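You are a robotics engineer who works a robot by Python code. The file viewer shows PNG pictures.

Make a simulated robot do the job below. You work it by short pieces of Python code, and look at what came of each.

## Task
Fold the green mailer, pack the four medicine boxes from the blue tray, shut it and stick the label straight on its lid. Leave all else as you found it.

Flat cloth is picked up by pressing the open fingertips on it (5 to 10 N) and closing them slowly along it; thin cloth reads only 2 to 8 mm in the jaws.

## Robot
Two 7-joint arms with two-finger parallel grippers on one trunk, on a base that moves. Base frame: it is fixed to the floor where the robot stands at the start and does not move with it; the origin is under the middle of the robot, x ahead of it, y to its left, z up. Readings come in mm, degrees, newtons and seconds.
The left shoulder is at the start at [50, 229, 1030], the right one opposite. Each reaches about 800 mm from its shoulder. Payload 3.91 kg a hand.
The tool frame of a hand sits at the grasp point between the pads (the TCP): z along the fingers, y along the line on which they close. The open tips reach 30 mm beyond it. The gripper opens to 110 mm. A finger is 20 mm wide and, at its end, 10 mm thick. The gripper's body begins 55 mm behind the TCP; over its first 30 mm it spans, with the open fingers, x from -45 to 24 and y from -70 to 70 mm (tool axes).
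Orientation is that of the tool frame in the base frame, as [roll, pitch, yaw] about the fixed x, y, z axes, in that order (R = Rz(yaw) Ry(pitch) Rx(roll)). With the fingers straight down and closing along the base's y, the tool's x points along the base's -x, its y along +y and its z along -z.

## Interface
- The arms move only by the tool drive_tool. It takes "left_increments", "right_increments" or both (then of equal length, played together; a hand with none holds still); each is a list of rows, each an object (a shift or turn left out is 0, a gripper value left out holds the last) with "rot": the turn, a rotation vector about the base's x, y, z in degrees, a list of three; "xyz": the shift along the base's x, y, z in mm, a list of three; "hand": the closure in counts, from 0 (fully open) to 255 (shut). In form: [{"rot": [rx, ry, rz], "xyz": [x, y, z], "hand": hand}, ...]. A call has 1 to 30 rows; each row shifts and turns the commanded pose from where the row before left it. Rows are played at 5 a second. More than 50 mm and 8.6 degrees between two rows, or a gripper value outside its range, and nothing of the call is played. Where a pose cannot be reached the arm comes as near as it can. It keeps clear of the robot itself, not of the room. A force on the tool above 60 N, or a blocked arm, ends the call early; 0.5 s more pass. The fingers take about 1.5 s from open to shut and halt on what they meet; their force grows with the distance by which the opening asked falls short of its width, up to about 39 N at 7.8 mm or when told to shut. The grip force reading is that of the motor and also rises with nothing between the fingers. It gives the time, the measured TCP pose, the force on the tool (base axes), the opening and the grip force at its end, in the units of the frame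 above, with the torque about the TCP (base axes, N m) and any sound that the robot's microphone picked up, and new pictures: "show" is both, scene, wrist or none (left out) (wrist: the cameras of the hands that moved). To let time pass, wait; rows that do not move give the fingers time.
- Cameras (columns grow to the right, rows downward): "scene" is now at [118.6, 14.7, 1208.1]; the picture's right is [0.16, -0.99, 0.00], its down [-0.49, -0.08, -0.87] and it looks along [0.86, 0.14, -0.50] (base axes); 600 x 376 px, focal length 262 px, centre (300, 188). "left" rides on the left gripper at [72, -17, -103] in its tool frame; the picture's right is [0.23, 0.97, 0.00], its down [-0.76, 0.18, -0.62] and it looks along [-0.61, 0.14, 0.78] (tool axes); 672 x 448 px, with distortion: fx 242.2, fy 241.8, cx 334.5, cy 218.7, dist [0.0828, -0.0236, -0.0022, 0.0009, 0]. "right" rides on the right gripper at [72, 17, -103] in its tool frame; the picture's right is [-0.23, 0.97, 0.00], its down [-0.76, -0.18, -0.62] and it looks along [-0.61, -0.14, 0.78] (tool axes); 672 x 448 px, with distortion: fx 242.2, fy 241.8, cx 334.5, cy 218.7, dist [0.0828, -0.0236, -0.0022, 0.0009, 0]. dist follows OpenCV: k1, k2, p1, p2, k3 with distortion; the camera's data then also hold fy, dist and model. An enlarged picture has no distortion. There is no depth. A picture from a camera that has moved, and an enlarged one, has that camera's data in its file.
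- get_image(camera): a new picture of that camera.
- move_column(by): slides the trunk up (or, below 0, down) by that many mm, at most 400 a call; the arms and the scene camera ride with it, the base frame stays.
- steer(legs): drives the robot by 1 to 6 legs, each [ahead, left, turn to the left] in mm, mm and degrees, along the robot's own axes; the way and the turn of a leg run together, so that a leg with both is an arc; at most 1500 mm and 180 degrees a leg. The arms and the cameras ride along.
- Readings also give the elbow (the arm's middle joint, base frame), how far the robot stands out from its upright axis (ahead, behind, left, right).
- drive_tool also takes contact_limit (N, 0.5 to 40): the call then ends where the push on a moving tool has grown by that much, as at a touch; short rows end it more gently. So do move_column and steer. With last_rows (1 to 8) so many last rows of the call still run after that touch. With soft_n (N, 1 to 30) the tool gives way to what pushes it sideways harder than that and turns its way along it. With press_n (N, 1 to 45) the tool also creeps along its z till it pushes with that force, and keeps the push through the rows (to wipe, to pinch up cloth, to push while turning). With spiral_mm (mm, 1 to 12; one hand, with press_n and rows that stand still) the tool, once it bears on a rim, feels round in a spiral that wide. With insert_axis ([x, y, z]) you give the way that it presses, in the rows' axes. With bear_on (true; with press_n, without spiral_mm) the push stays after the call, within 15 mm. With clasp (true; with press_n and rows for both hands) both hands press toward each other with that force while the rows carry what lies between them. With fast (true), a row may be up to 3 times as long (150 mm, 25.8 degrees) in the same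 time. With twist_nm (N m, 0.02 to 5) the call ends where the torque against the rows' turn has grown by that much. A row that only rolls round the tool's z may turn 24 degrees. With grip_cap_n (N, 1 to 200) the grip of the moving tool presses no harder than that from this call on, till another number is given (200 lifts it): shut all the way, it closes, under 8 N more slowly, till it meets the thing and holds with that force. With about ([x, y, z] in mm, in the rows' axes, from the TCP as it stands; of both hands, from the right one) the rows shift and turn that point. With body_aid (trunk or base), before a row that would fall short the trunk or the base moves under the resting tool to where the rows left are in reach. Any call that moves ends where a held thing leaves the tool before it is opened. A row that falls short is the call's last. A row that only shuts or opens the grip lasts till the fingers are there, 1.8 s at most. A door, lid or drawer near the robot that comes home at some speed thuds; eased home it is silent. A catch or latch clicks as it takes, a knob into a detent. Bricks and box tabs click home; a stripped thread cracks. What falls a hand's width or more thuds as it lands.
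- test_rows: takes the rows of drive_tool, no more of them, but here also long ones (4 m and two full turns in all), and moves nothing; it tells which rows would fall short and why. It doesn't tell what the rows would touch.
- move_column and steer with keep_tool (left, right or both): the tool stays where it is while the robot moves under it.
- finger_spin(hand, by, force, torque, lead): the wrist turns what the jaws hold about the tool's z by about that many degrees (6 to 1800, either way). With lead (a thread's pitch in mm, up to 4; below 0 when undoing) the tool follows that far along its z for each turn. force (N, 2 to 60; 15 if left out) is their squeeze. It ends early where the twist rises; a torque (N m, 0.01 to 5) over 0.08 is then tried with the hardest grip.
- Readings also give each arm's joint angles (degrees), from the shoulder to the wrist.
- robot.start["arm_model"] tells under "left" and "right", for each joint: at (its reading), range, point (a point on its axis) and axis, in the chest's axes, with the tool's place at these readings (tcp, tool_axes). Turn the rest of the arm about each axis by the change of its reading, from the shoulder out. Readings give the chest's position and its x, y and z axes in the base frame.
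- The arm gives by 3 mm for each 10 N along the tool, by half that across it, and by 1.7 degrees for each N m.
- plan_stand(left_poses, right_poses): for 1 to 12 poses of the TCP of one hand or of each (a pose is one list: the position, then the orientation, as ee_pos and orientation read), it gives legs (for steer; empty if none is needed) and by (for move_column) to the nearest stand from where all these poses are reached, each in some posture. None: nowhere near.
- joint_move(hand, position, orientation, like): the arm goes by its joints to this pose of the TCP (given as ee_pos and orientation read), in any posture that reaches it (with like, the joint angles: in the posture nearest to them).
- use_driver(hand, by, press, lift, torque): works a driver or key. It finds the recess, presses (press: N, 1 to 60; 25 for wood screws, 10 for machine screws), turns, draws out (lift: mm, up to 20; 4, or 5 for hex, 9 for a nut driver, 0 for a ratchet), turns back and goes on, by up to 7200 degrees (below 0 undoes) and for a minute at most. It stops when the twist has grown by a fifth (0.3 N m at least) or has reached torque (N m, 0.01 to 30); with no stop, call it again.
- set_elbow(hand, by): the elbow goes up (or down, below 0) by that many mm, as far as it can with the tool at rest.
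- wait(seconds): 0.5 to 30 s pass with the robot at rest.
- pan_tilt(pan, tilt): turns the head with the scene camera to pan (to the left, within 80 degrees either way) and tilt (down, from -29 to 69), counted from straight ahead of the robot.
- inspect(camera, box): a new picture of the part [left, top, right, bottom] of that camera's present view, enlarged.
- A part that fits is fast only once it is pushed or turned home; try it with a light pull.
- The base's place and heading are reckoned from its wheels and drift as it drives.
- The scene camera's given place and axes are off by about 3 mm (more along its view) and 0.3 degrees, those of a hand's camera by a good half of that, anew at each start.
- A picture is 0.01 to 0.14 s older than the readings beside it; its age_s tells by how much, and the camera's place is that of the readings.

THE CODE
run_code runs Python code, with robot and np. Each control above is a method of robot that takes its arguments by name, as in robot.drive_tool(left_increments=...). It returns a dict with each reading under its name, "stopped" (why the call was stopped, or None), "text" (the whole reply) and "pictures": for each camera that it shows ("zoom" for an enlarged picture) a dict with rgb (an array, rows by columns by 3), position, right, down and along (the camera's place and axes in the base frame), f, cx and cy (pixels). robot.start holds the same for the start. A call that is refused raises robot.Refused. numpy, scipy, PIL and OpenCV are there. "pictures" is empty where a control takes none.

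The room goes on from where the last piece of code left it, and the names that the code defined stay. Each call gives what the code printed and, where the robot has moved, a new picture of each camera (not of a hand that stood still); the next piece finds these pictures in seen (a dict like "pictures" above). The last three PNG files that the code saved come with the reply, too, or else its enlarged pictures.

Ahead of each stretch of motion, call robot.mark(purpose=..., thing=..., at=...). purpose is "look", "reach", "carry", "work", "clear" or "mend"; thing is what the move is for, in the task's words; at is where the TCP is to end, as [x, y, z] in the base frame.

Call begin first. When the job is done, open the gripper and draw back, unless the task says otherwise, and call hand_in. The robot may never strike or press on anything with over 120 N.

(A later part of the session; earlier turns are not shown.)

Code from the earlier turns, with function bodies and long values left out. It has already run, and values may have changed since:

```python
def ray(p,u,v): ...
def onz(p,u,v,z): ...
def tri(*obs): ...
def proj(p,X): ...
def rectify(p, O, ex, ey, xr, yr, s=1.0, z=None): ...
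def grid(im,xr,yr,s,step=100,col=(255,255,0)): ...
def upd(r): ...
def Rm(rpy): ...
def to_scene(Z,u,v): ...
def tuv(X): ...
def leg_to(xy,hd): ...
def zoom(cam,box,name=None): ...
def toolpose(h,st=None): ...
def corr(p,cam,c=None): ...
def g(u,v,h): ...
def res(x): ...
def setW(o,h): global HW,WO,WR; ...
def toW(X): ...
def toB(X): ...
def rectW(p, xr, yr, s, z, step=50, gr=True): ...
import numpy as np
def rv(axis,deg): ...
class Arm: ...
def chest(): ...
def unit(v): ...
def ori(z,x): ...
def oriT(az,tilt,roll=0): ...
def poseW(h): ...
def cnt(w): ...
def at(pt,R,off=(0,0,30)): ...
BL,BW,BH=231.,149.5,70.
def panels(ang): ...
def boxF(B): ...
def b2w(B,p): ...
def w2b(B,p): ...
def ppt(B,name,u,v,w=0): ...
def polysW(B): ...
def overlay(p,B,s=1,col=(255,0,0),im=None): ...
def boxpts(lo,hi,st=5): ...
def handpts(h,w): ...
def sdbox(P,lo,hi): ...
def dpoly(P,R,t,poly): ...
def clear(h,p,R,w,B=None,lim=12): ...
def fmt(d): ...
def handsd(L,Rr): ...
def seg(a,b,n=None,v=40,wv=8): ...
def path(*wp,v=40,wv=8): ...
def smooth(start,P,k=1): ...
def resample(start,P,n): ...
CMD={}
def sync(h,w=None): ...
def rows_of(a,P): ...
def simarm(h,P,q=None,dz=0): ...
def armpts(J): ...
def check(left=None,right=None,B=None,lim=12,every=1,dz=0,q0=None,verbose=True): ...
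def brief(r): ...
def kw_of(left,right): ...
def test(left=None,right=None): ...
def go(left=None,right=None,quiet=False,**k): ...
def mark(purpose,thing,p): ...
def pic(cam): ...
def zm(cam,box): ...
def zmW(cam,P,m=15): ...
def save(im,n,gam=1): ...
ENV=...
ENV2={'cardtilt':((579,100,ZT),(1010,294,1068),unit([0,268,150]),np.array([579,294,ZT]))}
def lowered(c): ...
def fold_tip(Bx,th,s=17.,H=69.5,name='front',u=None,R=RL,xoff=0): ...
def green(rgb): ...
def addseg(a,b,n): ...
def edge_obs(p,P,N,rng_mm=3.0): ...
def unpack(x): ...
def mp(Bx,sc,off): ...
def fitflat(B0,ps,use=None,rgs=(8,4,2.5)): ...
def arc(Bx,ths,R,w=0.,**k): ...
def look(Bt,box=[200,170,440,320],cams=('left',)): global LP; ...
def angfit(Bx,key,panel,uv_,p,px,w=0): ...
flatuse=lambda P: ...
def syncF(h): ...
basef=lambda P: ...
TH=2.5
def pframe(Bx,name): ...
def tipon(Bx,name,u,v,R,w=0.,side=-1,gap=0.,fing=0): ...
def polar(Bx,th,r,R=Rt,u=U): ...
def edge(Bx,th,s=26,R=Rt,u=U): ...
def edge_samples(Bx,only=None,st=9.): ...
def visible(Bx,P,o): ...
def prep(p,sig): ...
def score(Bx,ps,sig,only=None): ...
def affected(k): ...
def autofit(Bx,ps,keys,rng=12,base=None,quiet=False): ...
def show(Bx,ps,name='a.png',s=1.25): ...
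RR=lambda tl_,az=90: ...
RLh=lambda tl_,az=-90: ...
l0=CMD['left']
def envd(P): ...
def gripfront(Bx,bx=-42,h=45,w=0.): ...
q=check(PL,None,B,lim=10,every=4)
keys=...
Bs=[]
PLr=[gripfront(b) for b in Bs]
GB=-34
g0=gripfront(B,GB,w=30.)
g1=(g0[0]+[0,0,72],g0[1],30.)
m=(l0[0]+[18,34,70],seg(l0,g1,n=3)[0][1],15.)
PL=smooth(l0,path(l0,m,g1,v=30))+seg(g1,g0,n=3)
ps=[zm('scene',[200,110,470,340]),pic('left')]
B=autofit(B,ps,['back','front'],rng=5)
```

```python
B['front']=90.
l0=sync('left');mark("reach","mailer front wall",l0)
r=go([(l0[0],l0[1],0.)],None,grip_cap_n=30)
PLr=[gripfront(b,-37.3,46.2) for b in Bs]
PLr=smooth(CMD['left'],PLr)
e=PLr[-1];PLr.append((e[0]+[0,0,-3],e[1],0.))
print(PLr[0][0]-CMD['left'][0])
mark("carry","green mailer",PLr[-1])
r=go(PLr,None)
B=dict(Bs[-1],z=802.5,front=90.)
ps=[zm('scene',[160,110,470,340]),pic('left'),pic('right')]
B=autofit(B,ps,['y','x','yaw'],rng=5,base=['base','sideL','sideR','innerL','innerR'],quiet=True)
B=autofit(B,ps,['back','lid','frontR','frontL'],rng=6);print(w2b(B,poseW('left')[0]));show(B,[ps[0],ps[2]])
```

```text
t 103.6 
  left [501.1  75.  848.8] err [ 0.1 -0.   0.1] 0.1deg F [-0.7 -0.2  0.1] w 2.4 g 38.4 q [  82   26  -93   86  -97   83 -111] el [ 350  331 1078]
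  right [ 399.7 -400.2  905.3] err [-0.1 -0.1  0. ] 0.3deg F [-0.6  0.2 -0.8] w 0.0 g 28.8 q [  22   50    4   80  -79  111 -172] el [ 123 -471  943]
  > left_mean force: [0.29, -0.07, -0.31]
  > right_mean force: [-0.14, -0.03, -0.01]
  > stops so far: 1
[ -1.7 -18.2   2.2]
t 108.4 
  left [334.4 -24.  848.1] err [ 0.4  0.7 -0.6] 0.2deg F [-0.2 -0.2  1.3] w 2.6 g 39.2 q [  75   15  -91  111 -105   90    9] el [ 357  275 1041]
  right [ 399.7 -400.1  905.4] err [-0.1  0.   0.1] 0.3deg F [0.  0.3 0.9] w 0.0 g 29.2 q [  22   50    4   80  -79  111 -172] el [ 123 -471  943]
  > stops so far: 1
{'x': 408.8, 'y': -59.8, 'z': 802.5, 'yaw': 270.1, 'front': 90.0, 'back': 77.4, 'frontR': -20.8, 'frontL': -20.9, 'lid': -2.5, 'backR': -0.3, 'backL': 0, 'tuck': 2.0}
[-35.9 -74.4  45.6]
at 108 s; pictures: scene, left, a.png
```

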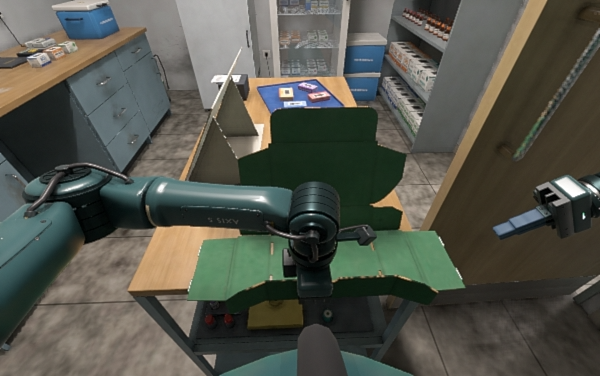

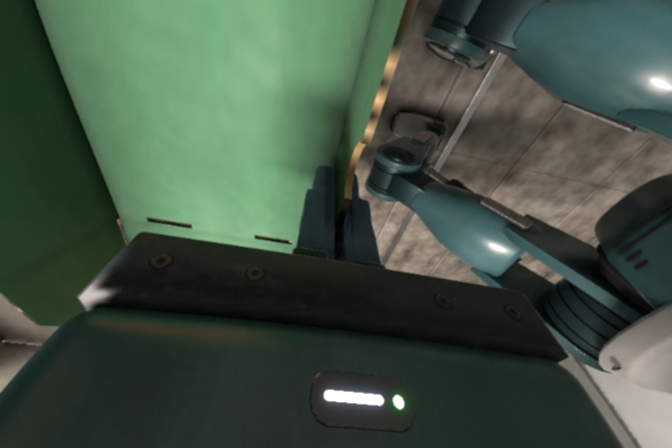

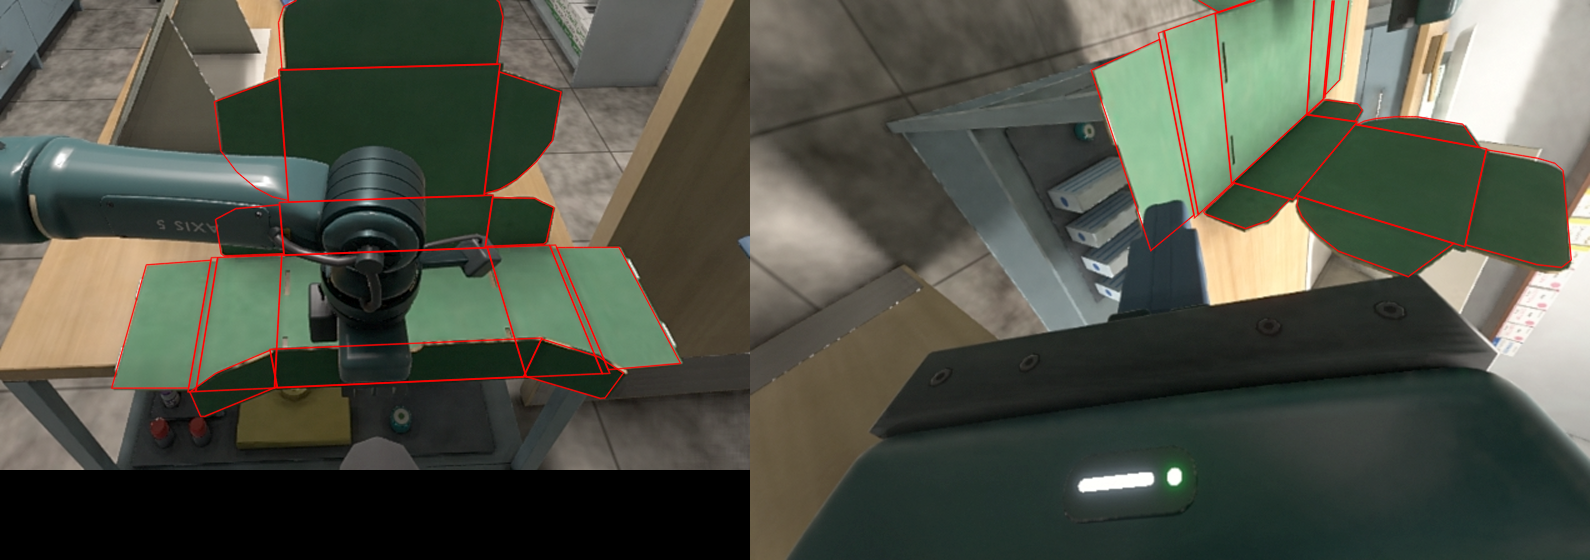

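```python
def earpath(Bx,name,angs,R,r=50,h=34,gap0=7,backs=None):
    sg={'backR':-1,'frontR':1,'backL':1,'frontL':-1}[name];P=[];Bs=[]
    for i,a in enumerate(angs):
        Bt=dict(Bx,**{name:a})
        if backs is not None: Bt['back']=backs[i]
        P.append(tipon(Bt,name,sg*h,r,R[i] if isinstance(R,list) else R,gap=gap0 if i==0 else 0));Bs.append(Bt)
    return P,Bs
sync('right')
angs=[0,8,22,38,54,70,86,102,116,128,138];backs=[77.4,79,82,85,87,87,86,84,82,81,80]
Pe,Be=earpath(B,'backR',angs,RR(52),backs=backs)
pre=(Pe[0][0]+[4,-45,14],Pe[0][1],0.)
PRa=smooth(CMD['right'],path(CMD['right'],pre,Pe[0],v=32))
check(None,PRa+Pe[1:],[B]*len(PRa)+Be[1:],lim=14)
```

```text
r 0 [ 419 -382  898] q [  25   48   -1   79  -80  109 -172] el [ 137 -465  939]  arm:chandle=24
r 1 [ 438 -364  892] q [  29   46   -5   77  -81  107 -172] el [ 152 -457  938]  
r 2 [ 457 -346  885] q [  32   43   -8   75  -83  105 -172] el [ 169 -446  936]  
r 3 [ 477 -328  878] q [  35   40  -10   72  -87  104 -172] el [ 186 -432  933]  
r 4 [ 496 -309  871] q [  38   36  -12   69  -90  103 -172] el [ 204 -416  931]  
r 5 [ 510 -290  864] q [  40   34  -16   66  -90  100 -172] el [ 215 -408  933]  
r 6 [ 513 -269  857] q [  40   32  -16   68  -91   99 -171] el [ 217 -399  926]  f+:backR=6 f-:backR=9
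r 7 [ 511 -246  850] q [  37   29  -14   70  -95   99 -169] el [ 215 -384  913]  f+:backR=3 f-:backR=5
r 8 [ 497 -248  853] q [  34   29  -11   75  -96  100 -168] el [ 204 -384  904]  f+:backR=-0 f-:backR=2
r 9 [ 483 -248  855] q [  32   30   -9   79  -95  101 -166] el [ 192 -388  898]  f+:backR=-0 f-:backR=3
r 10 [ 467 -244  857] q [  28   31   -8   84  -94  100 -164] el [ 178 -392  892]  f+:backR=-0 f-:backR=4
r 11 [ 453 -236  857] q [  25   31   -8   89  -94   99 -162] el [ 165 -393  886]  f+:backR=-0 f-:backR=5 body:dustR=13
r 12 [ 442 -224  857] q [  23   31   -8   93  -94   99 -160] el [ 157 -392  881]  f+:backR=-0 f-:backR=6 body:dustR=7
r 13 [ 437 -209  858] q [  22   30   -9   95  -94   98 -157] el [ 155 -388  876]  f+:backR=-0 f-:backR=6 body:dustR=13
r 14 [ 437 -196  860] q [  23   29  -10   96  -95   97 -156] el [ 157 -383  874]  f+:backR=-0 f-:backR=6
r 15 [ 439 -185  862] q [  23   28  -11   97  -96   96 -155] el [ 161 -378  873]  f+:backR=-0 f-:backR=5
r 16 [ 443 -175  862] q [  24   27  -12   96  -97   96 -154] el [ 166 -373  873]  f+:backR=-0 f-:backR=4
r 17 [ 448 -167  862] q [  25   26  -13   96  -98   95 -154] el [ 171 -368  873]  f+:backR=-0 f-:backR=3 body:dustR=10
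at 108 s; pictures: none, as the robot has not moved
```

```python
Rs=[RR(t) for t in (52,52,54,56,58,60,60,60,60,60,60)]
Pe,Be=earpath(B,'backR',angs,Rs,backs=backs,gap0=10)
pre=(Pe[0][0]+[5,-45,10],Pe[0][1],0.)
PRa=smooth(CMD['right'],path(CMD['right'],(pre[0]+[-10,-25,8],pre[1],0.),pre,Pe[0],v=34))
for P_,b in zip(PRa+Pe[1:],[B]*len(PRa)+Be[1:]):
    c=clear('right',*P_,b,12)
    c={k:v for k,v in c.items() if v>1 or 'backR' not in k}
    if c: print(P_[0],fmt(c))
test(None,PRa+Pe[1:])
mark("reach","mailer back right ear",Pe[0])
r=go(None,PRa)
ps=[zm('scene',[290,150,500,300]),pic('right')];show(B,ps)
```

```text
[ 516.4 -268.9  854.1] f+:backR=10
[ 513.9 -246.4  849.1] f+:backR=6 f-:backR=8
[ 496.9 -247.8  853.1] f-:backR=2
[ 482.9 -248.7  854.6] f-:backR=3
[ 466.7 -245.4  854.9] f-:backR=4
[ 452.3 -237.5  854.1] f-:backR=4
[ 442.1 -225.4  853.7] f-:backR=5
[ 436.9 -209.9  854.9] f-:backR=5
[ 436.8 -196.9  856.6] f-:backR=5
[ 439.5 -186.   858. ] f-:backR=4
[ 443.4 -176.7  858.3] f-:backR=3
[ 448.3 -169.3  858.3] f-:backR=2 body:dustR=10
right hand would fall short: row 3, 4 (row 3: joint 6, 7 at its end (1 is at the shoulder); short by 19.0 mm and 0.0 degrees; another posture of the arm reaches the last pose; with body_aid the robot looks for a place from which the rows are in reach)
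t 109.5 
  left [334.3 -24.  848.1] err [ 0.3  0.7 -0.6] 0.2deg F [0.  0.6 1. ] w 2.6 g 38.8 q [  75   15  -91  111 -105   90    9] el [ 357  275 1041]
  right [ 454.1 -356.2  889.1] err [ -59.8 -109.8   40. ] 0.1deg F [0.4 0.1 0. ] w 0.0 g 29.0 q [  32   36    4   74  -94  114 -172] el [ 179 -421  920]
  > right hand out of reach, approached as far as the arm can: row 3 (row 3: joint 6, 7 at its end (1 is at the shoulder); short by 15.0 mm and 0.0 degrees)
  > stops so far: 1
at 109 s; pictures: scene, right, a.png
```

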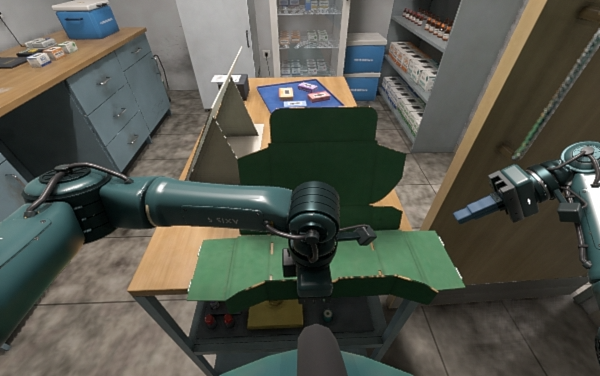

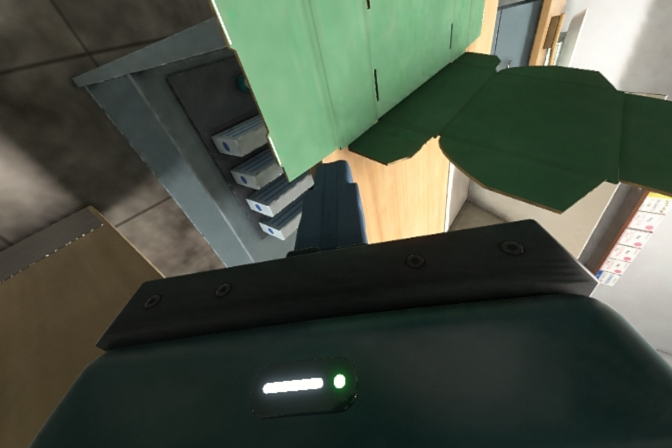

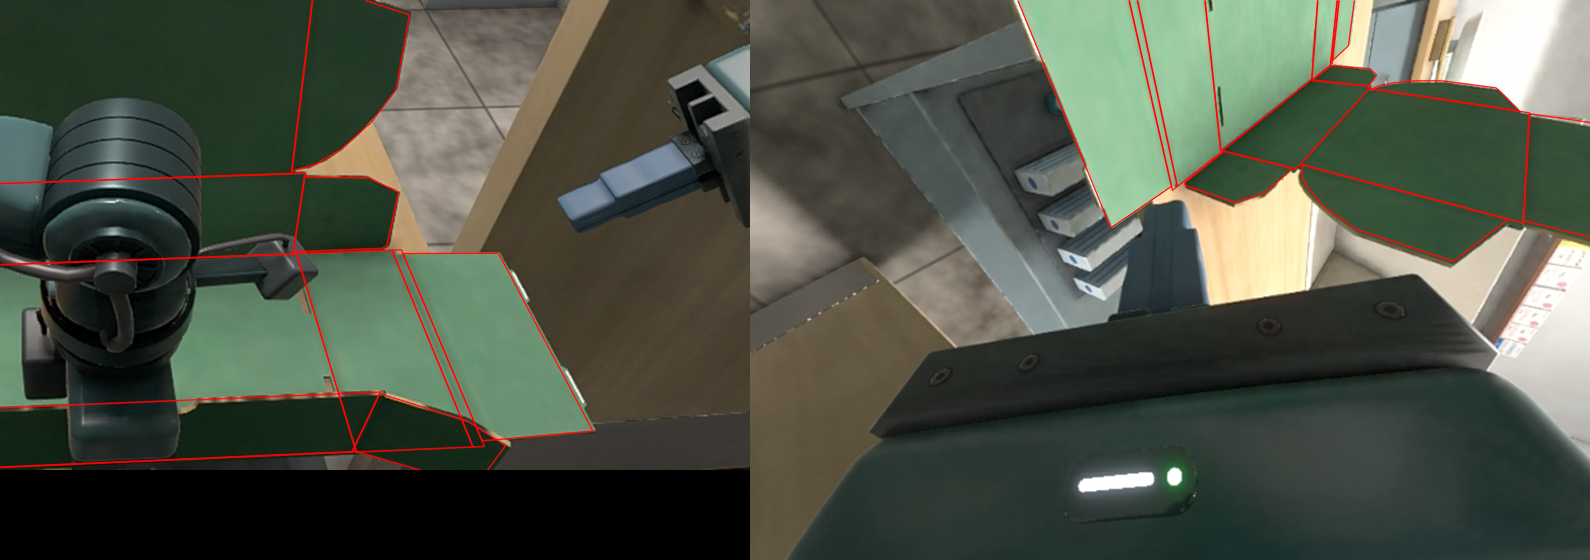

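```python
_go0=go
def go(left=None,right=None,force=False,**k):
    n=max(len(left or []),len(right or []))
    if not force:
        t=robot.test_rows(**kw_of(left[:30] if left else None,right[:30] if right else None))['text']
        if 'every row is in reach' not in t: raise RuntimeError(t)
    r=_go0(left,right,**k)
    if 'out of reach' in r['text']:
        for h,P in (('left',left),('right',right)):
            if P: sync(h)
    return r
def chk(h,P,Bs,lim=12,ok=()):
    for i,P_ in enumerate(P):
        b=Bs[min(i,len(Bs)-1)] if isinstance(Bs,list) else Bs
        c={k:v for k,v in clear(h,*P_,b,lim).items() if not(k[0]=='f' and k.split(':')[1] in ok and v>-2)}
        o=CMD['right' if h=='left' else 'left'];d=handsd(P_,o) if h=='left' else handsd(o,P_)
        if d<25: c['hands']=d
        if c: print(i,P_[0].round(),fmt(c))
sync('right')
Rs=[oriT(a,t,ro) for a,t,ro in [(84,54,-68),(84,54,-68),(84,55,-70),(84,57,-73),(83,59,-76),(82,60,-79),(82,60,-82),(82,60,-84),(82,60,-86),(82,60,-86),(82,60,-86)]]
Pe,Be=earpath(B,'backR',angs,Rs,backs=backs,gap0=10)
pre=(Pe[0][0]+[3,-45,10],Pe[0][1],0.)
PRa=smooth(CMD['right'],path(CMD['right'],pre,Pe[0],v=28,wv=7))
chk('right',PRa+Pe[1:],[B]*len(PRa)+Be[1:],ok=('backR',));test(None,PRa+Pe[1:])
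print([np.round(s_[0]).astype(int).tolist() for s_ in simarm('right',PRa+Pe[1:])][::3])
```

```text
every row is in reach
[[33, 32, 4, 73, -97, 113, -166], [36, 22, 6, 69, -109, 109, -151], [30, 19, 5, 79, -108, 106, -144], [19, 21, 7, 91, -100, 103, -147], [15, 18, 4, 99, -101, 99, -150], [17, 16, 1, 98, -103, 97, -150]]
at 109 s; pictures: scene
```

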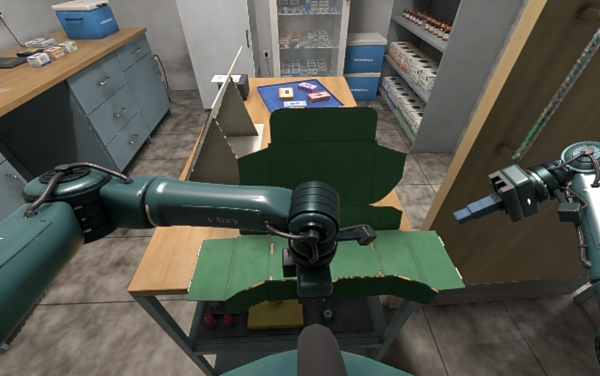

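```python
mark("reach","mailer back right ear",Pe[0])
r=go(None,PRa,quiet=True);print(poseW('right')[0]-CMD['right'][0],np.array(r['right_wrist_force'])@WR)
mark("work","fold in the back right ear",Pe[-1])
r=go(None,Pe[1:]+[Pe[-1]]*2)
ps=[zm('scene',[270,150,480,300]),pic('right'),pic('left')]
Bt=autofit(dict(B,backR=132,back=82),ps,['backR','back','x','y','yaw','backR'],rng=10);show(Bt,ps[:2])
```

```text
[-1.4 -1.8 -0.1] [-0.3  0.2  0. ]
t 113.5 
  left [334.4 -23.9 848.1] err [ 0.4  0.8 -0.6] 0.3deg F [-0.8  1.7  0.6] w 2.6 g 38.9 q [  75   15  -91  111 -105   91    9] el [ 359  277 1041]
  right [ 444.  -172.3  856.3] err [-0.8 -3.5 -1.9] 0.1deg F [-0.1 -1.   0. ] w 0.0 g 29.0 q [  18   28  -10   98  -93   85 -149] el [ 137 -378  860]
  > left_mean force: [-1.21, 0.74, 0.59]
  > right_mean force: [1.33, -1.02, -0.09]
  > stops so far: 1
{'x': 408.2, 'y': -60.8, 'z': 802.5, 'yaw': 270.4, 'front': 90.0, 'back': 85.0, 'frontR': -20.8, 'frontL': -20.9, 'lid': -2.5, 'backR': 136.3, 'backL': 0, 'tuck': 2.0}
at 114 s; pictures: scene, right, a.png
```

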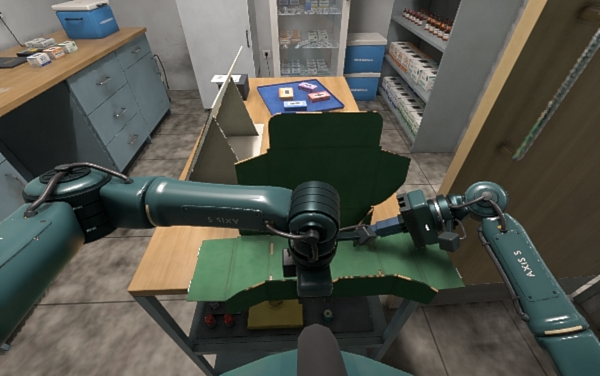

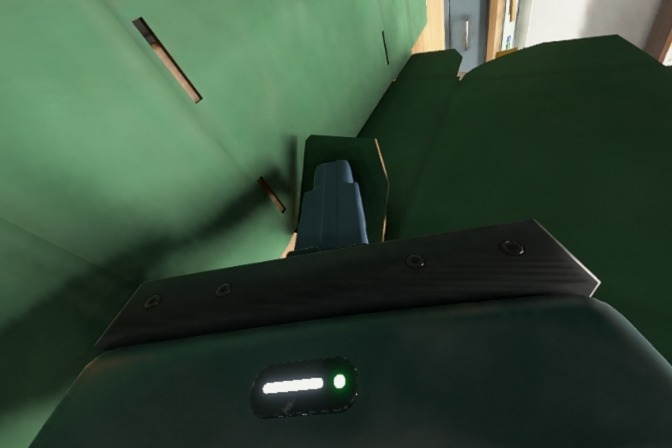

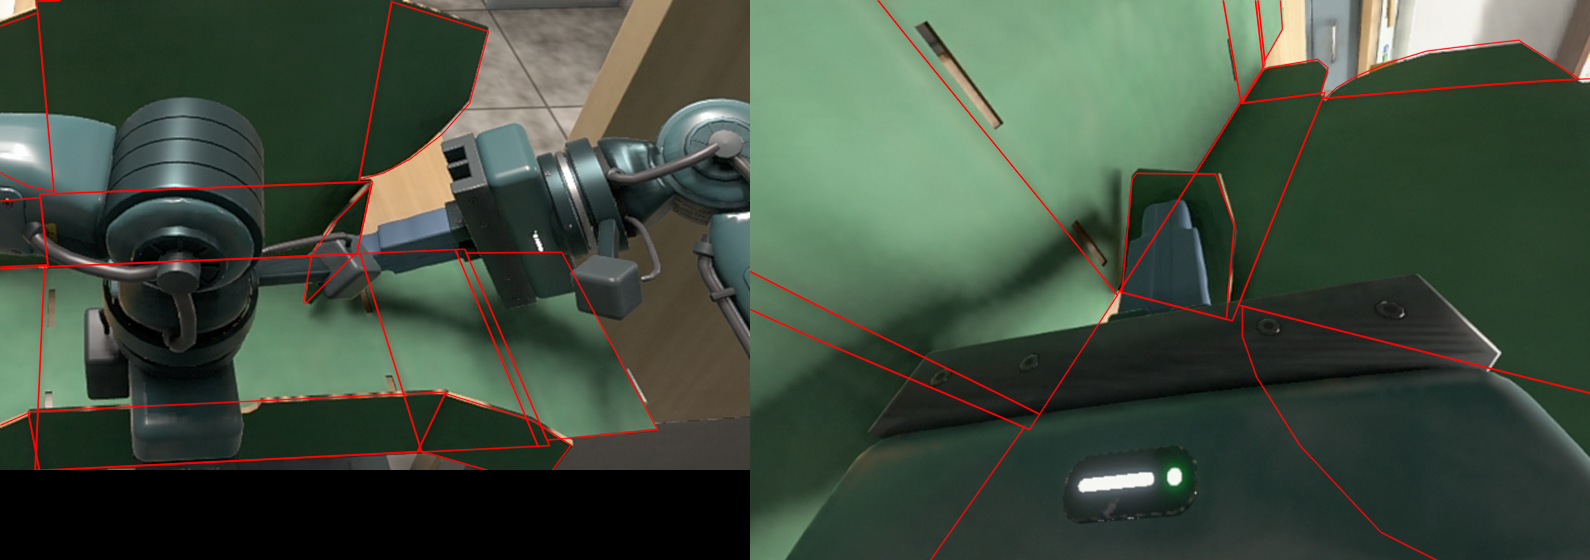

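```python
B.update(x=408.6,y=-60.2,yaw=270.2,backR=84,back=78)
Rf=oriT(92,48,-75)
angsF=[-21,-8,8,24,40,56,72,88,104,118,129,140]
Pf,Bf=earpath(B,'frontR',angsF,Rf,gap0=14)
rel,Brel=earpath(B,'backR',[120,100,78],CMD['right'][1],gap0=0)
w1=(at(b2w(B,[172,0,40]),oriT(86,55,-82)),oriT(86,55,-82),0.)
w2=(at(b2w(B,[203,-85,42]),oriT(90,50,-77)),oriT(90,50,-77),0.)
w3=(at(b2w(B,[196,-128,38]),Rf),Rf,0.)
PRa=rel+smooth(rel[-1],path(rel[-1],w1,w2,w3,Pf[0],v=36))
Ball=Brel+[B]*(len(PRa)-3)+Bf[1:]
chk('right',PRa+Pf[1:],Ball,ok=('backR','frontR'));test(None,PRa+Pf[1:])
for s_ in simarm('right',PRa+Pf[1:])[::2]: print(np.round(s_[0]).astype(int),np.round(s_[3][3]),fmt({k:v-55 for k,v in envd(armpts(s_[3])).items() if v<95}))
```

```text
every row is in reach
[  17   29   -8   99  -92   86 -149] [ 133. -383.  865.] 
[  17   32   -5   96  -88   89 -153] [ 130. -397.  873.] chandle=35
[  13   38   -2  100  -86   93 -151] [ 105. -424.  885.] chandle=17
[   3   44    5  108  -82   95 -149] [  60. -447.  898.] chandle=-11
[  -9   47   12  116  -81   95 -147] [  17. -458.  909.] chandle=-43 cab=22
[ -11   45   10  122  -84   94 -143] [   9. -452.  903.] chandle=-50 cab=14
[  -3   44    3  118  -86   93 -142] [  39. -447.  897.] chandle=-23
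[   4   44   -1  113  -86   94 -142] [  65. -446.  896.] chandle=-8
[  11   41   -6  109  -88   94 -141] [  95. -436.  892.] chandle=9
[  15   38  -10  108  -91   94 -139] [ 115. -421.  885.] chandle=23
[  16   36  -13  109  -94   93 -136] [ 122. -411.  879.] chandle=28
[  15   34  -14  112  -96   92 -133] [ 119. -405.  874.] chandle=28
at 114 s; pictures: scene
```

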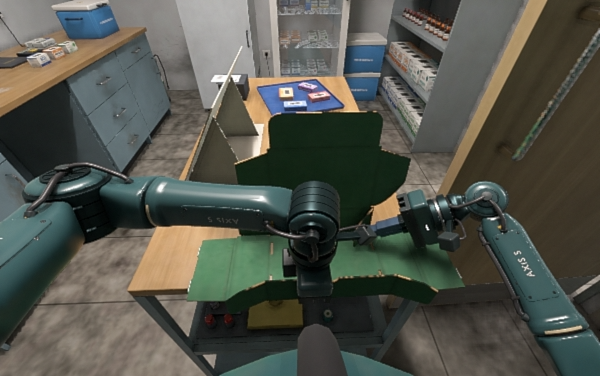

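```python
def armrep(h,P,st=2,q=None):
    sm=simarm(h,P,q)
    for i,s_ in enumerate(sm):
        d={k:v-55 for k,v in envd(armpts(s_[3])).items() if v<90}
        if i%st==0 or i==len(sm)-1 or s_[1]>1: print(i,np.round(s_[0]).astype(int),np.round(s_[3][3]),fmt(d),'ERR' if s_[1]>1 else '')
    return sm[-1][0]
Rfs=[oriT(a,t,ro) for a,t,ro in [(120,22,-50),(120,22,-50),(118,24,-52),(114,27,-55),(110,31,-58),(106,35,-62),(102,39,-66),(98,43,-70),(95,47,-74),(92,50,-78),(90,52,-80),(90,53,-80)]]
Pf,Bf=earpath(B,'frontR',angsF,Rfs,gap0=12)
Ra=oriT(92,50,-76);Rb_=oriT(108,32,-60)
w1=(at(b2w(B,[150,5,62]),Ra),Ra,0.)
w2=(at(b2w(B,[160,-65,98]),Rb_),Rb_,0.)
w3=(Pf[0][0]+[-3,0,56],Rfs[0],0.)
PRa=rel+smooth(rel[-1],path(rel[-1],w1,w2,w3,Pf[0],v=30,wv=7))
Ball=Brel+[B]*(len(PRa)-3)+Bf[1:]
chk('right',PRa+Pf[1:],Ball,ok=('backR','frontR'));test(None,PRa+Pf[1:]);armrep('right',PRa+Pf[1:])
```

```text
every row is in reach
0 [  17   29   -8   99  -92   86 -149] [ 133. -383.  865.]  
2 [  17   32   -5   96  -88   89 -153] [ 130. -397.  873.]  
4 [  22   38   -9  101  -88   97 -141] [ 140. -424.  898.] chandle=33 
6 [  25   45  -14  109  -86  101 -131] [ 142. -451.  926.] chandle=29 
8 [  31   52  -22  117  -83  103 -122] [ 145. -476.  960.] chandle=26 
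10 [  34   57  -30  128  -86  103 -114] [ 142. -488.  979.] chandle=23 
12 [  27   56  -33  127  -94   99 -118] [ 126. -485.  964.] chandle=17 
14 [  31   55  -34  118  -92   99 -124] [ 138. -483.  967.] chandle=22 
16 [  30   53  -31  111  -88   96 -129] [ 141. -476.  958.] chandle=24 
18 [  28   49  -28  106  -86   91 -133] [ 143. -463.  941.] chandle=27 
20 [  23   47  -25  107  -84   84 -138] [ 132. -454.  924.] chandle=24 
22 [  18   46  -23  110  -84   78 -141] [ 114. -451.  913.] chandle=18 
23 [  17   45  -23  111  -85   77 -141] [ 111. -449.  910.] chandle=17
at 114 s; pictures: scene
```

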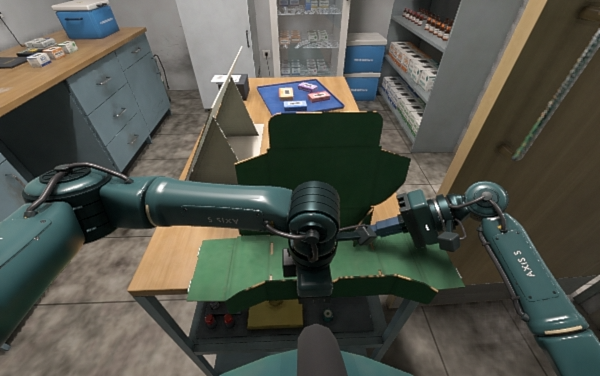

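```python
Rfs=[oriT(a,t,ro) for a,t,ro in [(120,22,-50),(120,22,-50),(118,24,-52),(115,27,-55),(112,31,-58),(109,35,-62),(106,38,-66),(103,41,-70),(101,44,-73),(100,46,-76),(100,48,-78),(100,48,-78)]]
Pf,Bf=earpath(B,'frontR',angsF,Rfs,gap0=12)
chk('right',Pf,Bf,ok=('frontR',))
upd(robot.wait(seconds=3.5))
mark("reach","mailer front right ear",Pf[0])
r=go(None,PRa)
ps=[zm('scene',[270,160,480,330]),pic('right'),pic('left')]
B=autofit(B,ps,['back','backR','frontR'],rng=10);show(B,ps[:2])
```

```text
t 120.2 
  left [334.5 -24.1 848.2] err [ 0.5  0.6 -0.5] 0.2deg F [0.5 0.  1.4] w 2.6 g 39.0 q [  75   15  -91  111 -105   90    9] el [ 355  274 1044]
  right [ 298.4 -222.9  862.2] err [-0.5 -1.8 -2.1] 0.4deg F [-0.1 -1.1  0.2] w 0.0 g 28.8 q [  30   59  -37  126  -93   95 -118] el [ 129 -493  979]
  > stops so far: 1
{'x': 408.6, 'y': -60.2, 'z': 802.5, 'yaw': 270.2, 'front': 90.0, 'back': 79.3, 'frontR': -20.8, 'frontL': -20.9, 'lid': -2.5, 'backR': 74.7, 'backL': 0, 'tuck': 2.0}
at 120 s; pictures: scene, right, a.png
```

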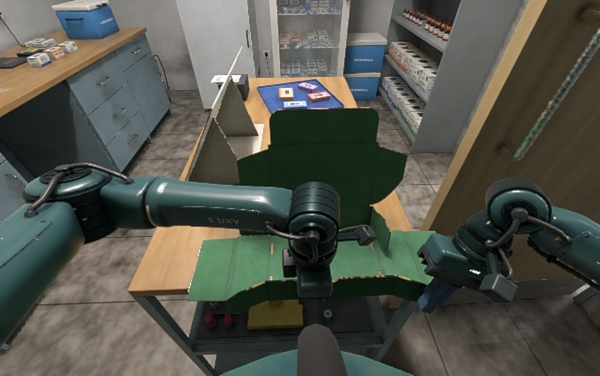

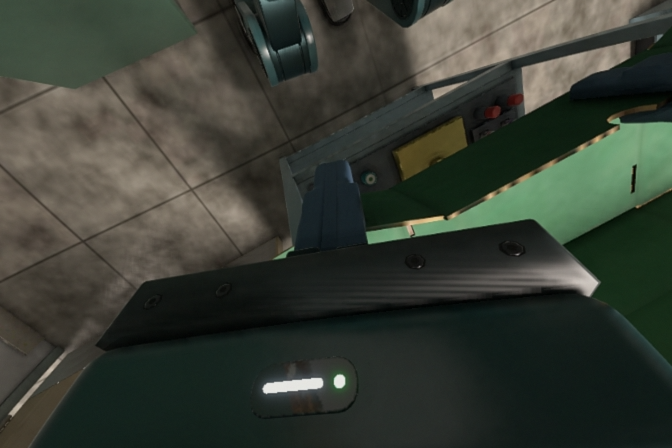

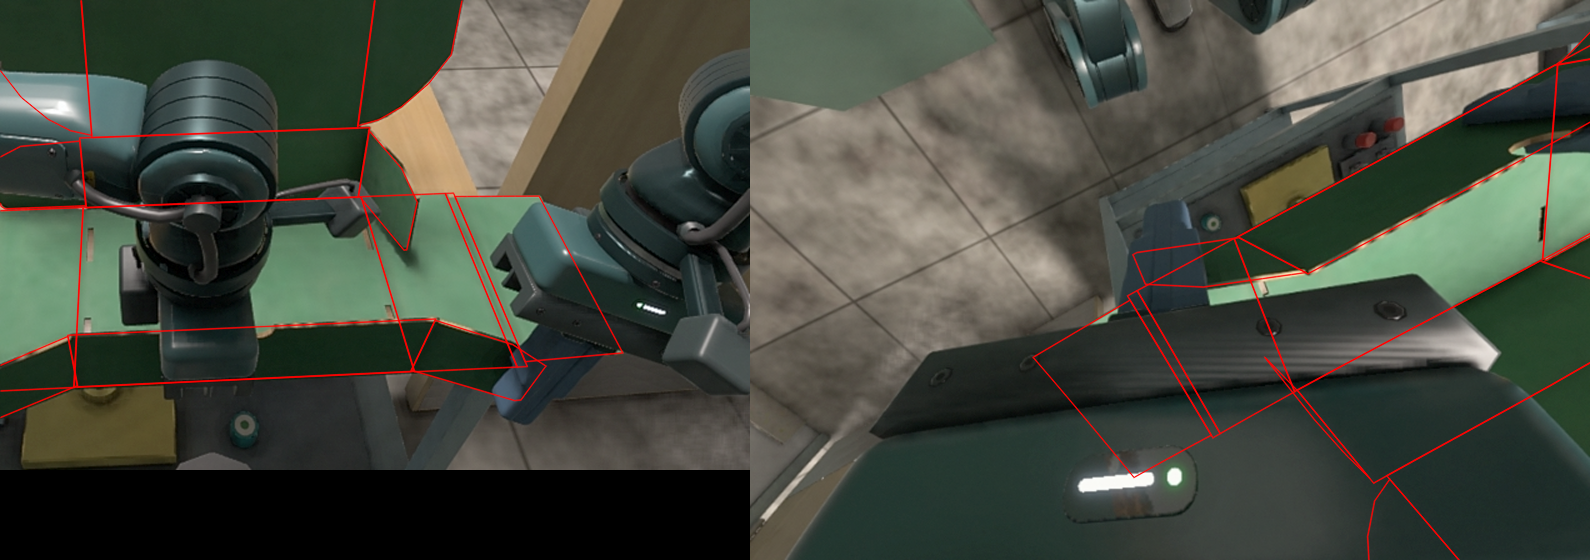

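```python
sync('right')
Pf,Bf=earpath(B,'frontR',[-21,-8,8,24,40,56,72,88,104,118,131,143],Rfs,gap0=12)
mark("work","fold in the front right ear",Pf[-1])
r=go(None,Pf[1:]+[Pf[-1]]*2)
ps=[zm('scene',[270,160,480,330]),pic('right'),pic('left')]
Bt=autofit(dict(B,frontR=138),ps,['frontR','x','y','yaw','backR'],rng=8);show(Bt,ps[:2])
```

```text
t 122.8 
  left [334.4 -23.9 848.1] err [ 0.4  0.8 -0.6] 0.4deg F [0.1 1.3 0.9] w 2.6 g 39.3 q [  75   15  -91  111 -105   90    9] el [ 355  274 1044]
  right [ 379.7 -164.8  856.4] err [ 1.3 -1.7 -0.2] 0.6deg F [-0.6 -0.7 -0.3] w 0.0 g 28.8 q [  28   46  -32  107  -83   83 -143] el [ 148 -448  930]
  > left_mean force: [-0.5, 1.14, 1.01]
  > right_mean force: [0.57, 0.0, 0.08]
  > stops so far: 1
{'x': 409.4, 'y': -59.7, 'z': 802.5, 'yaw': 270.4, 'front': 90.0, 'back': 79.3, 'frontR': 137.7, 'frontL': -20.9, 'lid': -2.5, 'backR': 74.4, 'backL': 0, 'tuck': 2.0}
at 123 s; pictures: scene, right, a.png
```

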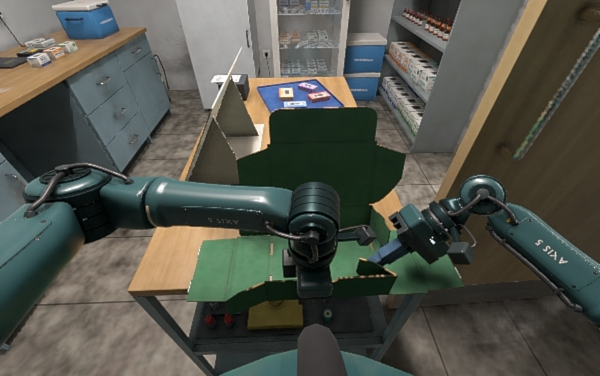

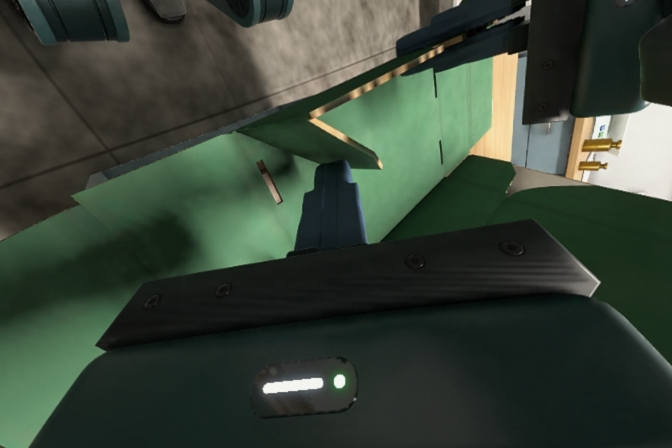

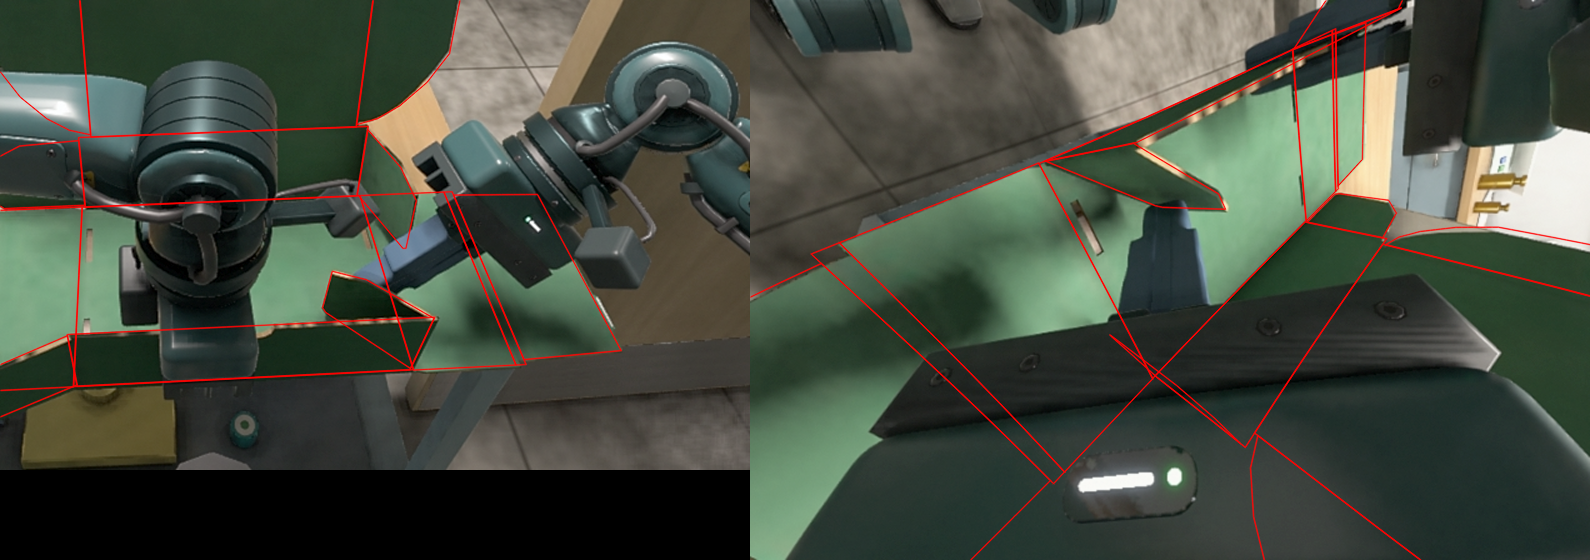

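```python
B.update(x=409,y=-60,yaw=270.3,frontR=76,backR=75)
def Rside(Bx,sd,t,ro=90,daz=0):
    q=1 if sd=='R' else -1
    return oriT(Bx['yaw']-270+q*(90+daz),t,-q*ro)
def upfing(R): return 1 if R[2,1]>1e-6 else (-1 if R[2,1]<-1e-6 else None)
def liftpose(Bx,sd,th,R,w,s=20,by=0.,roll=0.):
    """upper finger under / behind the inner wall near its free edge"""
    q=1 if sd=='R' else -1;Bt=dict(Bx,**{'side'+sd:th,'roll'+sd:roll});f=upfing(R);u=-q*by
    n=pframe(Bt,'inner'+sd)[0][:,2]
    if R[:,2]@n<0: p=at(ppt(Bt,'inner'+sd,u,70,-TH),R,(0,f*(w/2+9.5),30-s))
    else: p=at(ppt(Bt,'inner'+sd,u,70-s,-TH),R,(0,f*(w/2+9.5),30))
    return (p,R,w),Bt
def rollpose(Bx,sd,phi,t,d=50.,gap=1.,wmax=84,by=0.,th=90.):
    q=1 if sd=='R' else -1;R=Rside(Bx,sd,t);f=1 if (R[:,1]@boxF(Bx)[0][:,0])*(-q)+R[2,1]>0 else -1
    ph=np.radians(phi);S=np.array([7*np.sin(ph/2),70.5+7*np.cos(ph/2)])
    C=S+d*np.array([np.sin(ph),np.cos(ph)])+1.3*np.array([-np.cos(ph),np.sin(ph)])
    tt=np.radians(t)
    if phi<90-t: C=C-9.5*np.array([np.cos(tt),np.sin(tt)])
    w=min(wmax,(C[0]+1.3+gap)/np.cos(tt))
    P=b2w(Bx,[q*(116.7-C[0]),by,C[1]])
    return (at(P,R,(0,f*w/2,30)),R,w),dict(Bx,**{'side'+sd:th,'roll'+sd:phi})
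# left hold
Rh=Rside(B,'L',16);hold=(at(b2w(B,[-42,4,0]),Rh,(0,-upfing(Rh)*9.5,30)),Rh,0.)
l0=sync('left');lo=(l0[0],l0[1],22.);lu=(l0[0]+[0,0,68],l0[1],22.)
PLh=[lo,lo]+smooth(lo,path(lo,lu,(hold[0]+[-8,0,80],Rh,0.),(hold[0]+[0,0,6],Rh,0.),v=36,wv=8.4))
chk('left',PLh,B,ok=('front','base'));print(len(PLh))
sync('right');Rc_=CMD['right'][1]
rel,Brel=earpath(B,'frontR',[122,100,76],Rc_,gap0=0)
sch=[(-3,46,68,8),(8,47,70,8),(19,48,72,7),(30,50,75,6),(41,52,79,4),(52,54,83,3),(62,55,86,2),(72,56,88,1),(81,57,90,0),(88,58,90,0)]
LF=[liftpose(B,'R',th,Rside(B,'R',t,ro,dz),84.,roll=min(8,max(th,0)/2)) for th,t,ro,dz in sch]
u0=LF[0][0];u0=(u0[0]+[0,0,-6],u0[1],84.)
wa=(np.array([398,-285,872.]),Rside(B,'R',46,70,8),60.);wb=(u0[0]+[0,-38,62],u0[1],84.);wc=(u0[0]+[0,-34,4],u0[1],84.)
PRa=rel+smooth(rel[-1],path(rel[-1],wa,wb,wc,v=36))+seg(wc,u0,n=2)
RO=[rollpose(B,'R',ph,t) for ph,t in [(20,58),(35,57),(50,55),(65,51),(80,45),(95,38),(110,30),(125,22),(140,14),(155,7),(168,2),(180,0)]]
old=CMD['left'];CMD['left']=hold
PP=PRa+[p for p,_ in LF[1:]]+[p for p,_ in RO];BB=Brel+[B]*(len(PRa)-3)+[dict(b,frontR=85,backR=85) for _,b in LF[1:]+RO]
chk('right',PP,BB,ok=('frontR','innerR','sideR','spineR'));armrep('right',PP,3);CMD['left']=old
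print(len(PRa),[round(p[2]) for p,_ in RO]);test(None,PP[:30])
```

```text
17 [413. -19. 840.] f+:table=8 f-:table=11
18
23 [ 410. -188.  913.] f-:backR=6
24 [ 410. -182.  899.] f-:backR=3
25 [ 410. -177.  889.] f-:backR=1
26 [ 410. -172.  882.] f-:backR=0
27 [ 410. -169.  876.] f-:backR=-0
28 [ 410. -166.  871.] f-:backR=-0
29 [ 410. -165.  866.] f-:backR=-1
30 [ 410. -165.  862.] f-:backR=-1
31 [ 410. -167.  858.] f-:backR=-1
32 [ 410. -170.  855.] f-:backR=-0
33 [ 410. -174.  853.] f-:backR=-0 f+:backR=11
0 [  28   46  -32  104  -82   84 -145] [ 149. -453.  932.] chandle=31 
3 [  26   54  -27  100  -76   88 -149] [ 130. -479.  957.] chandle=19 
6 [  25   58  -24   86  -73   94 -159] [ 117. -494.  974.] chandle=12 
9 [  22   50  -13   70  -85  103 -171] [ 124. -469.  940.] chandle=18 
10 [  22   49  -15   66  -85  100 -172] [ 123. -465.  933.] chandle=18 ERR
12 [  19   44  -11   72  -90  100 -170] [ 122. -448.  914.] chandle=21 
15 [  21   50  -10   85  -78  101 -162] [ 119. -469.  937.] chandle=16 
18 [  21   46   -8   94  -76   97 -159] [ 125. -456.  924.] chandle=20 
21 [  20   41   -9  101  -79   92 -155] [ 131. -435.  905.] chandle=27 
24 [  22   38  -15  105  -85   89 -149] [ 144. -422.  899.] chandle=34 
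27 [  29   38  -25  109  -98   92 -140] [ 168. -422.  911.]  
30 [  42   37  -43  111 -112  102 -128] [ 215. -414.  941.]  
33 [  53   37  -59  110 -115  105 -121] [ 243. -415.  974.]  
13 [27, 59, 74, 81, 79, 73, 64, 54, 43, 32, 21, 11]
right hand would fall short: row 11 (row 11: joint 7 at its end (1 is at the shoulder); short by 16.0 mm and 0.0 degrees; another posture of the arm reaches the last pose; with body_aid the robot looks for a place from which the rows are in reach)
at 123 s; pictures: scene
```

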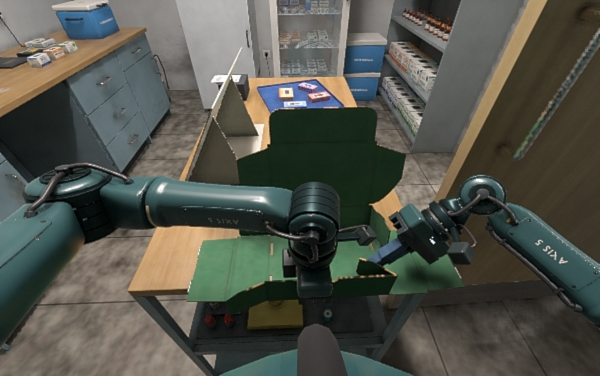

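```python
sch=[(-3,48,52,4),(8,49,56,4),(19,50,62,4),(30,51,68,4),(41,52,74,3),(52,54,80,2),(62,55,85,1),(72,56,89,0),(81,57,90,0),(88,58,90,0)]
LF=[liftpose(B,'R',th,Rside(B,'R',t,ro,dz),80.,s=22,roll=min(8,max(th,0)/2)) for th,t,ro,dz in sch]
u0=LF[0][0];u0=(u0[0]+[0,0,-10],u0[1],80.)
wa=(np.array([398,-280,872.]),Rside(B,'R',48,60,6),30.);wb=(u0[0]+[0,-36,66],u0[1],80.);wc=(u0[0]+[0,-33,4],u0[1],80.)
PRa=rel+smooth(rel[-1],path(rel[-1],wa,wb,wc,v=34))+seg(wc,u0,n=2)
chk('right',PRa,Brel+[dict(B,sideR=-2)],ok=('frontR',));armrep('right',PRa+[p for p,_ in LF[1:]],3)
test(None,PRa+[p for p,_ in LF[1:]])
upd(robot.wait(seconds=3.5))
PLh2=[CMD['left']]*3+PLh
mark("reach","mailer right side wall",u0)
r=go(PLh2,PRa)
r=go([sync('left')]*5,None,press_n=18,bear_on=True)
ps=[zm('scene',[270,160,500,330]),pic('right'),pic('left')]
B=autofit(B,ps,['x','y','yaw'],rng=5,base=['base','sideL','sideR','innerL','innerR'],quiet=True)
B=autofit(B,ps,['frontR','backR','back','front','sideR'],rng=8);show(B,ps[:2])
```

```text
13 [ 382. -357.  759.] f+:innerR=-0
0 [  28   46  -32  104  -82   84 -145] [ 149. -453.  932.] chandle=31 
3 [  26   53  -27  101  -76   86 -146] [ 129. -477.  952.] chandle=19 
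6 [  24   59  -24   93  -71   88 -140] [ 112. -495.  974.] chandle=9 
9 [  20   62  -23   80  -68   91 -150] [  97. -503.  981.] chandle=2 
12 [  18   56  -25   75  -73   87 -154] [ 101. -487.  955.] chandle=6 
15 [  20   59  -22   85  -69   89 -154] [ 101. -496.  971.] chandle=5 
18 [  22   56  -18   92  -68   89 -159] [ 113. -488.  961.] chandle=11 
21 [  23   50  -18  100  -71   85 -159] [ 125. -470.  941.] chandle=18 
22 [  23   49  -18  101  -72   83 -157] [ 128. -465.  936.] chandle=20 
every row is in reach
t 130.9 
  left [411.8 -20.8 841.2] err [-1.  -2.   1.2] 0.2deg F [-0.3  0.2  0. ] w 0.0 g 22.7 q [  74   25  -88  103 -103   72 -100] el [ 345  326 1038]
  right [ 381.3 -357.   757.3] err [-1.1  0.4 -1.3] 0.3deg F [-0.5  0.5 -0.5] w 79.5 g 0.0 q [  17   56  -26   78  -73   85 -152] el [  97 -487  952]
  > stops so far: 1
t 132.1 
  left [411.7 -21.3 832.9] err [0. 0. 0.] 0.0deg F [-3.2  7.2 17.7] w 0.0 g 22.3 q [  73   24  -89  102 -104   72 -100] el [ 343  318 1034]
  right [ 381.6 -354.6  759.4] err [-0.8  2.8  0.8] 0.3deg F [-0.1 -0.1 -0.3] w 79.5 g 0.1 q [  17   56  -26   78  -73   85 -152] el [  97 -487  952]
  > left_mean force: [-3.84, 1.64, 10.06]
  > right_mean force: [0.0, 0.09, -0.41]
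  > stops so far: 1
{'x': 408.5, 'y': -61.3, 'z': 802.5, 'yaw': 270.4, 'front': 88.9, 'back': 76.7, 'frontR': 80.8, 'frontL': -20.9, 'lid': -2.5, 'backR': 74.7, 'backL': 0, 'tuck': 2.0, 'sideR': 1.3}
at 132 s; pictures: scene, right, left, a.png
```

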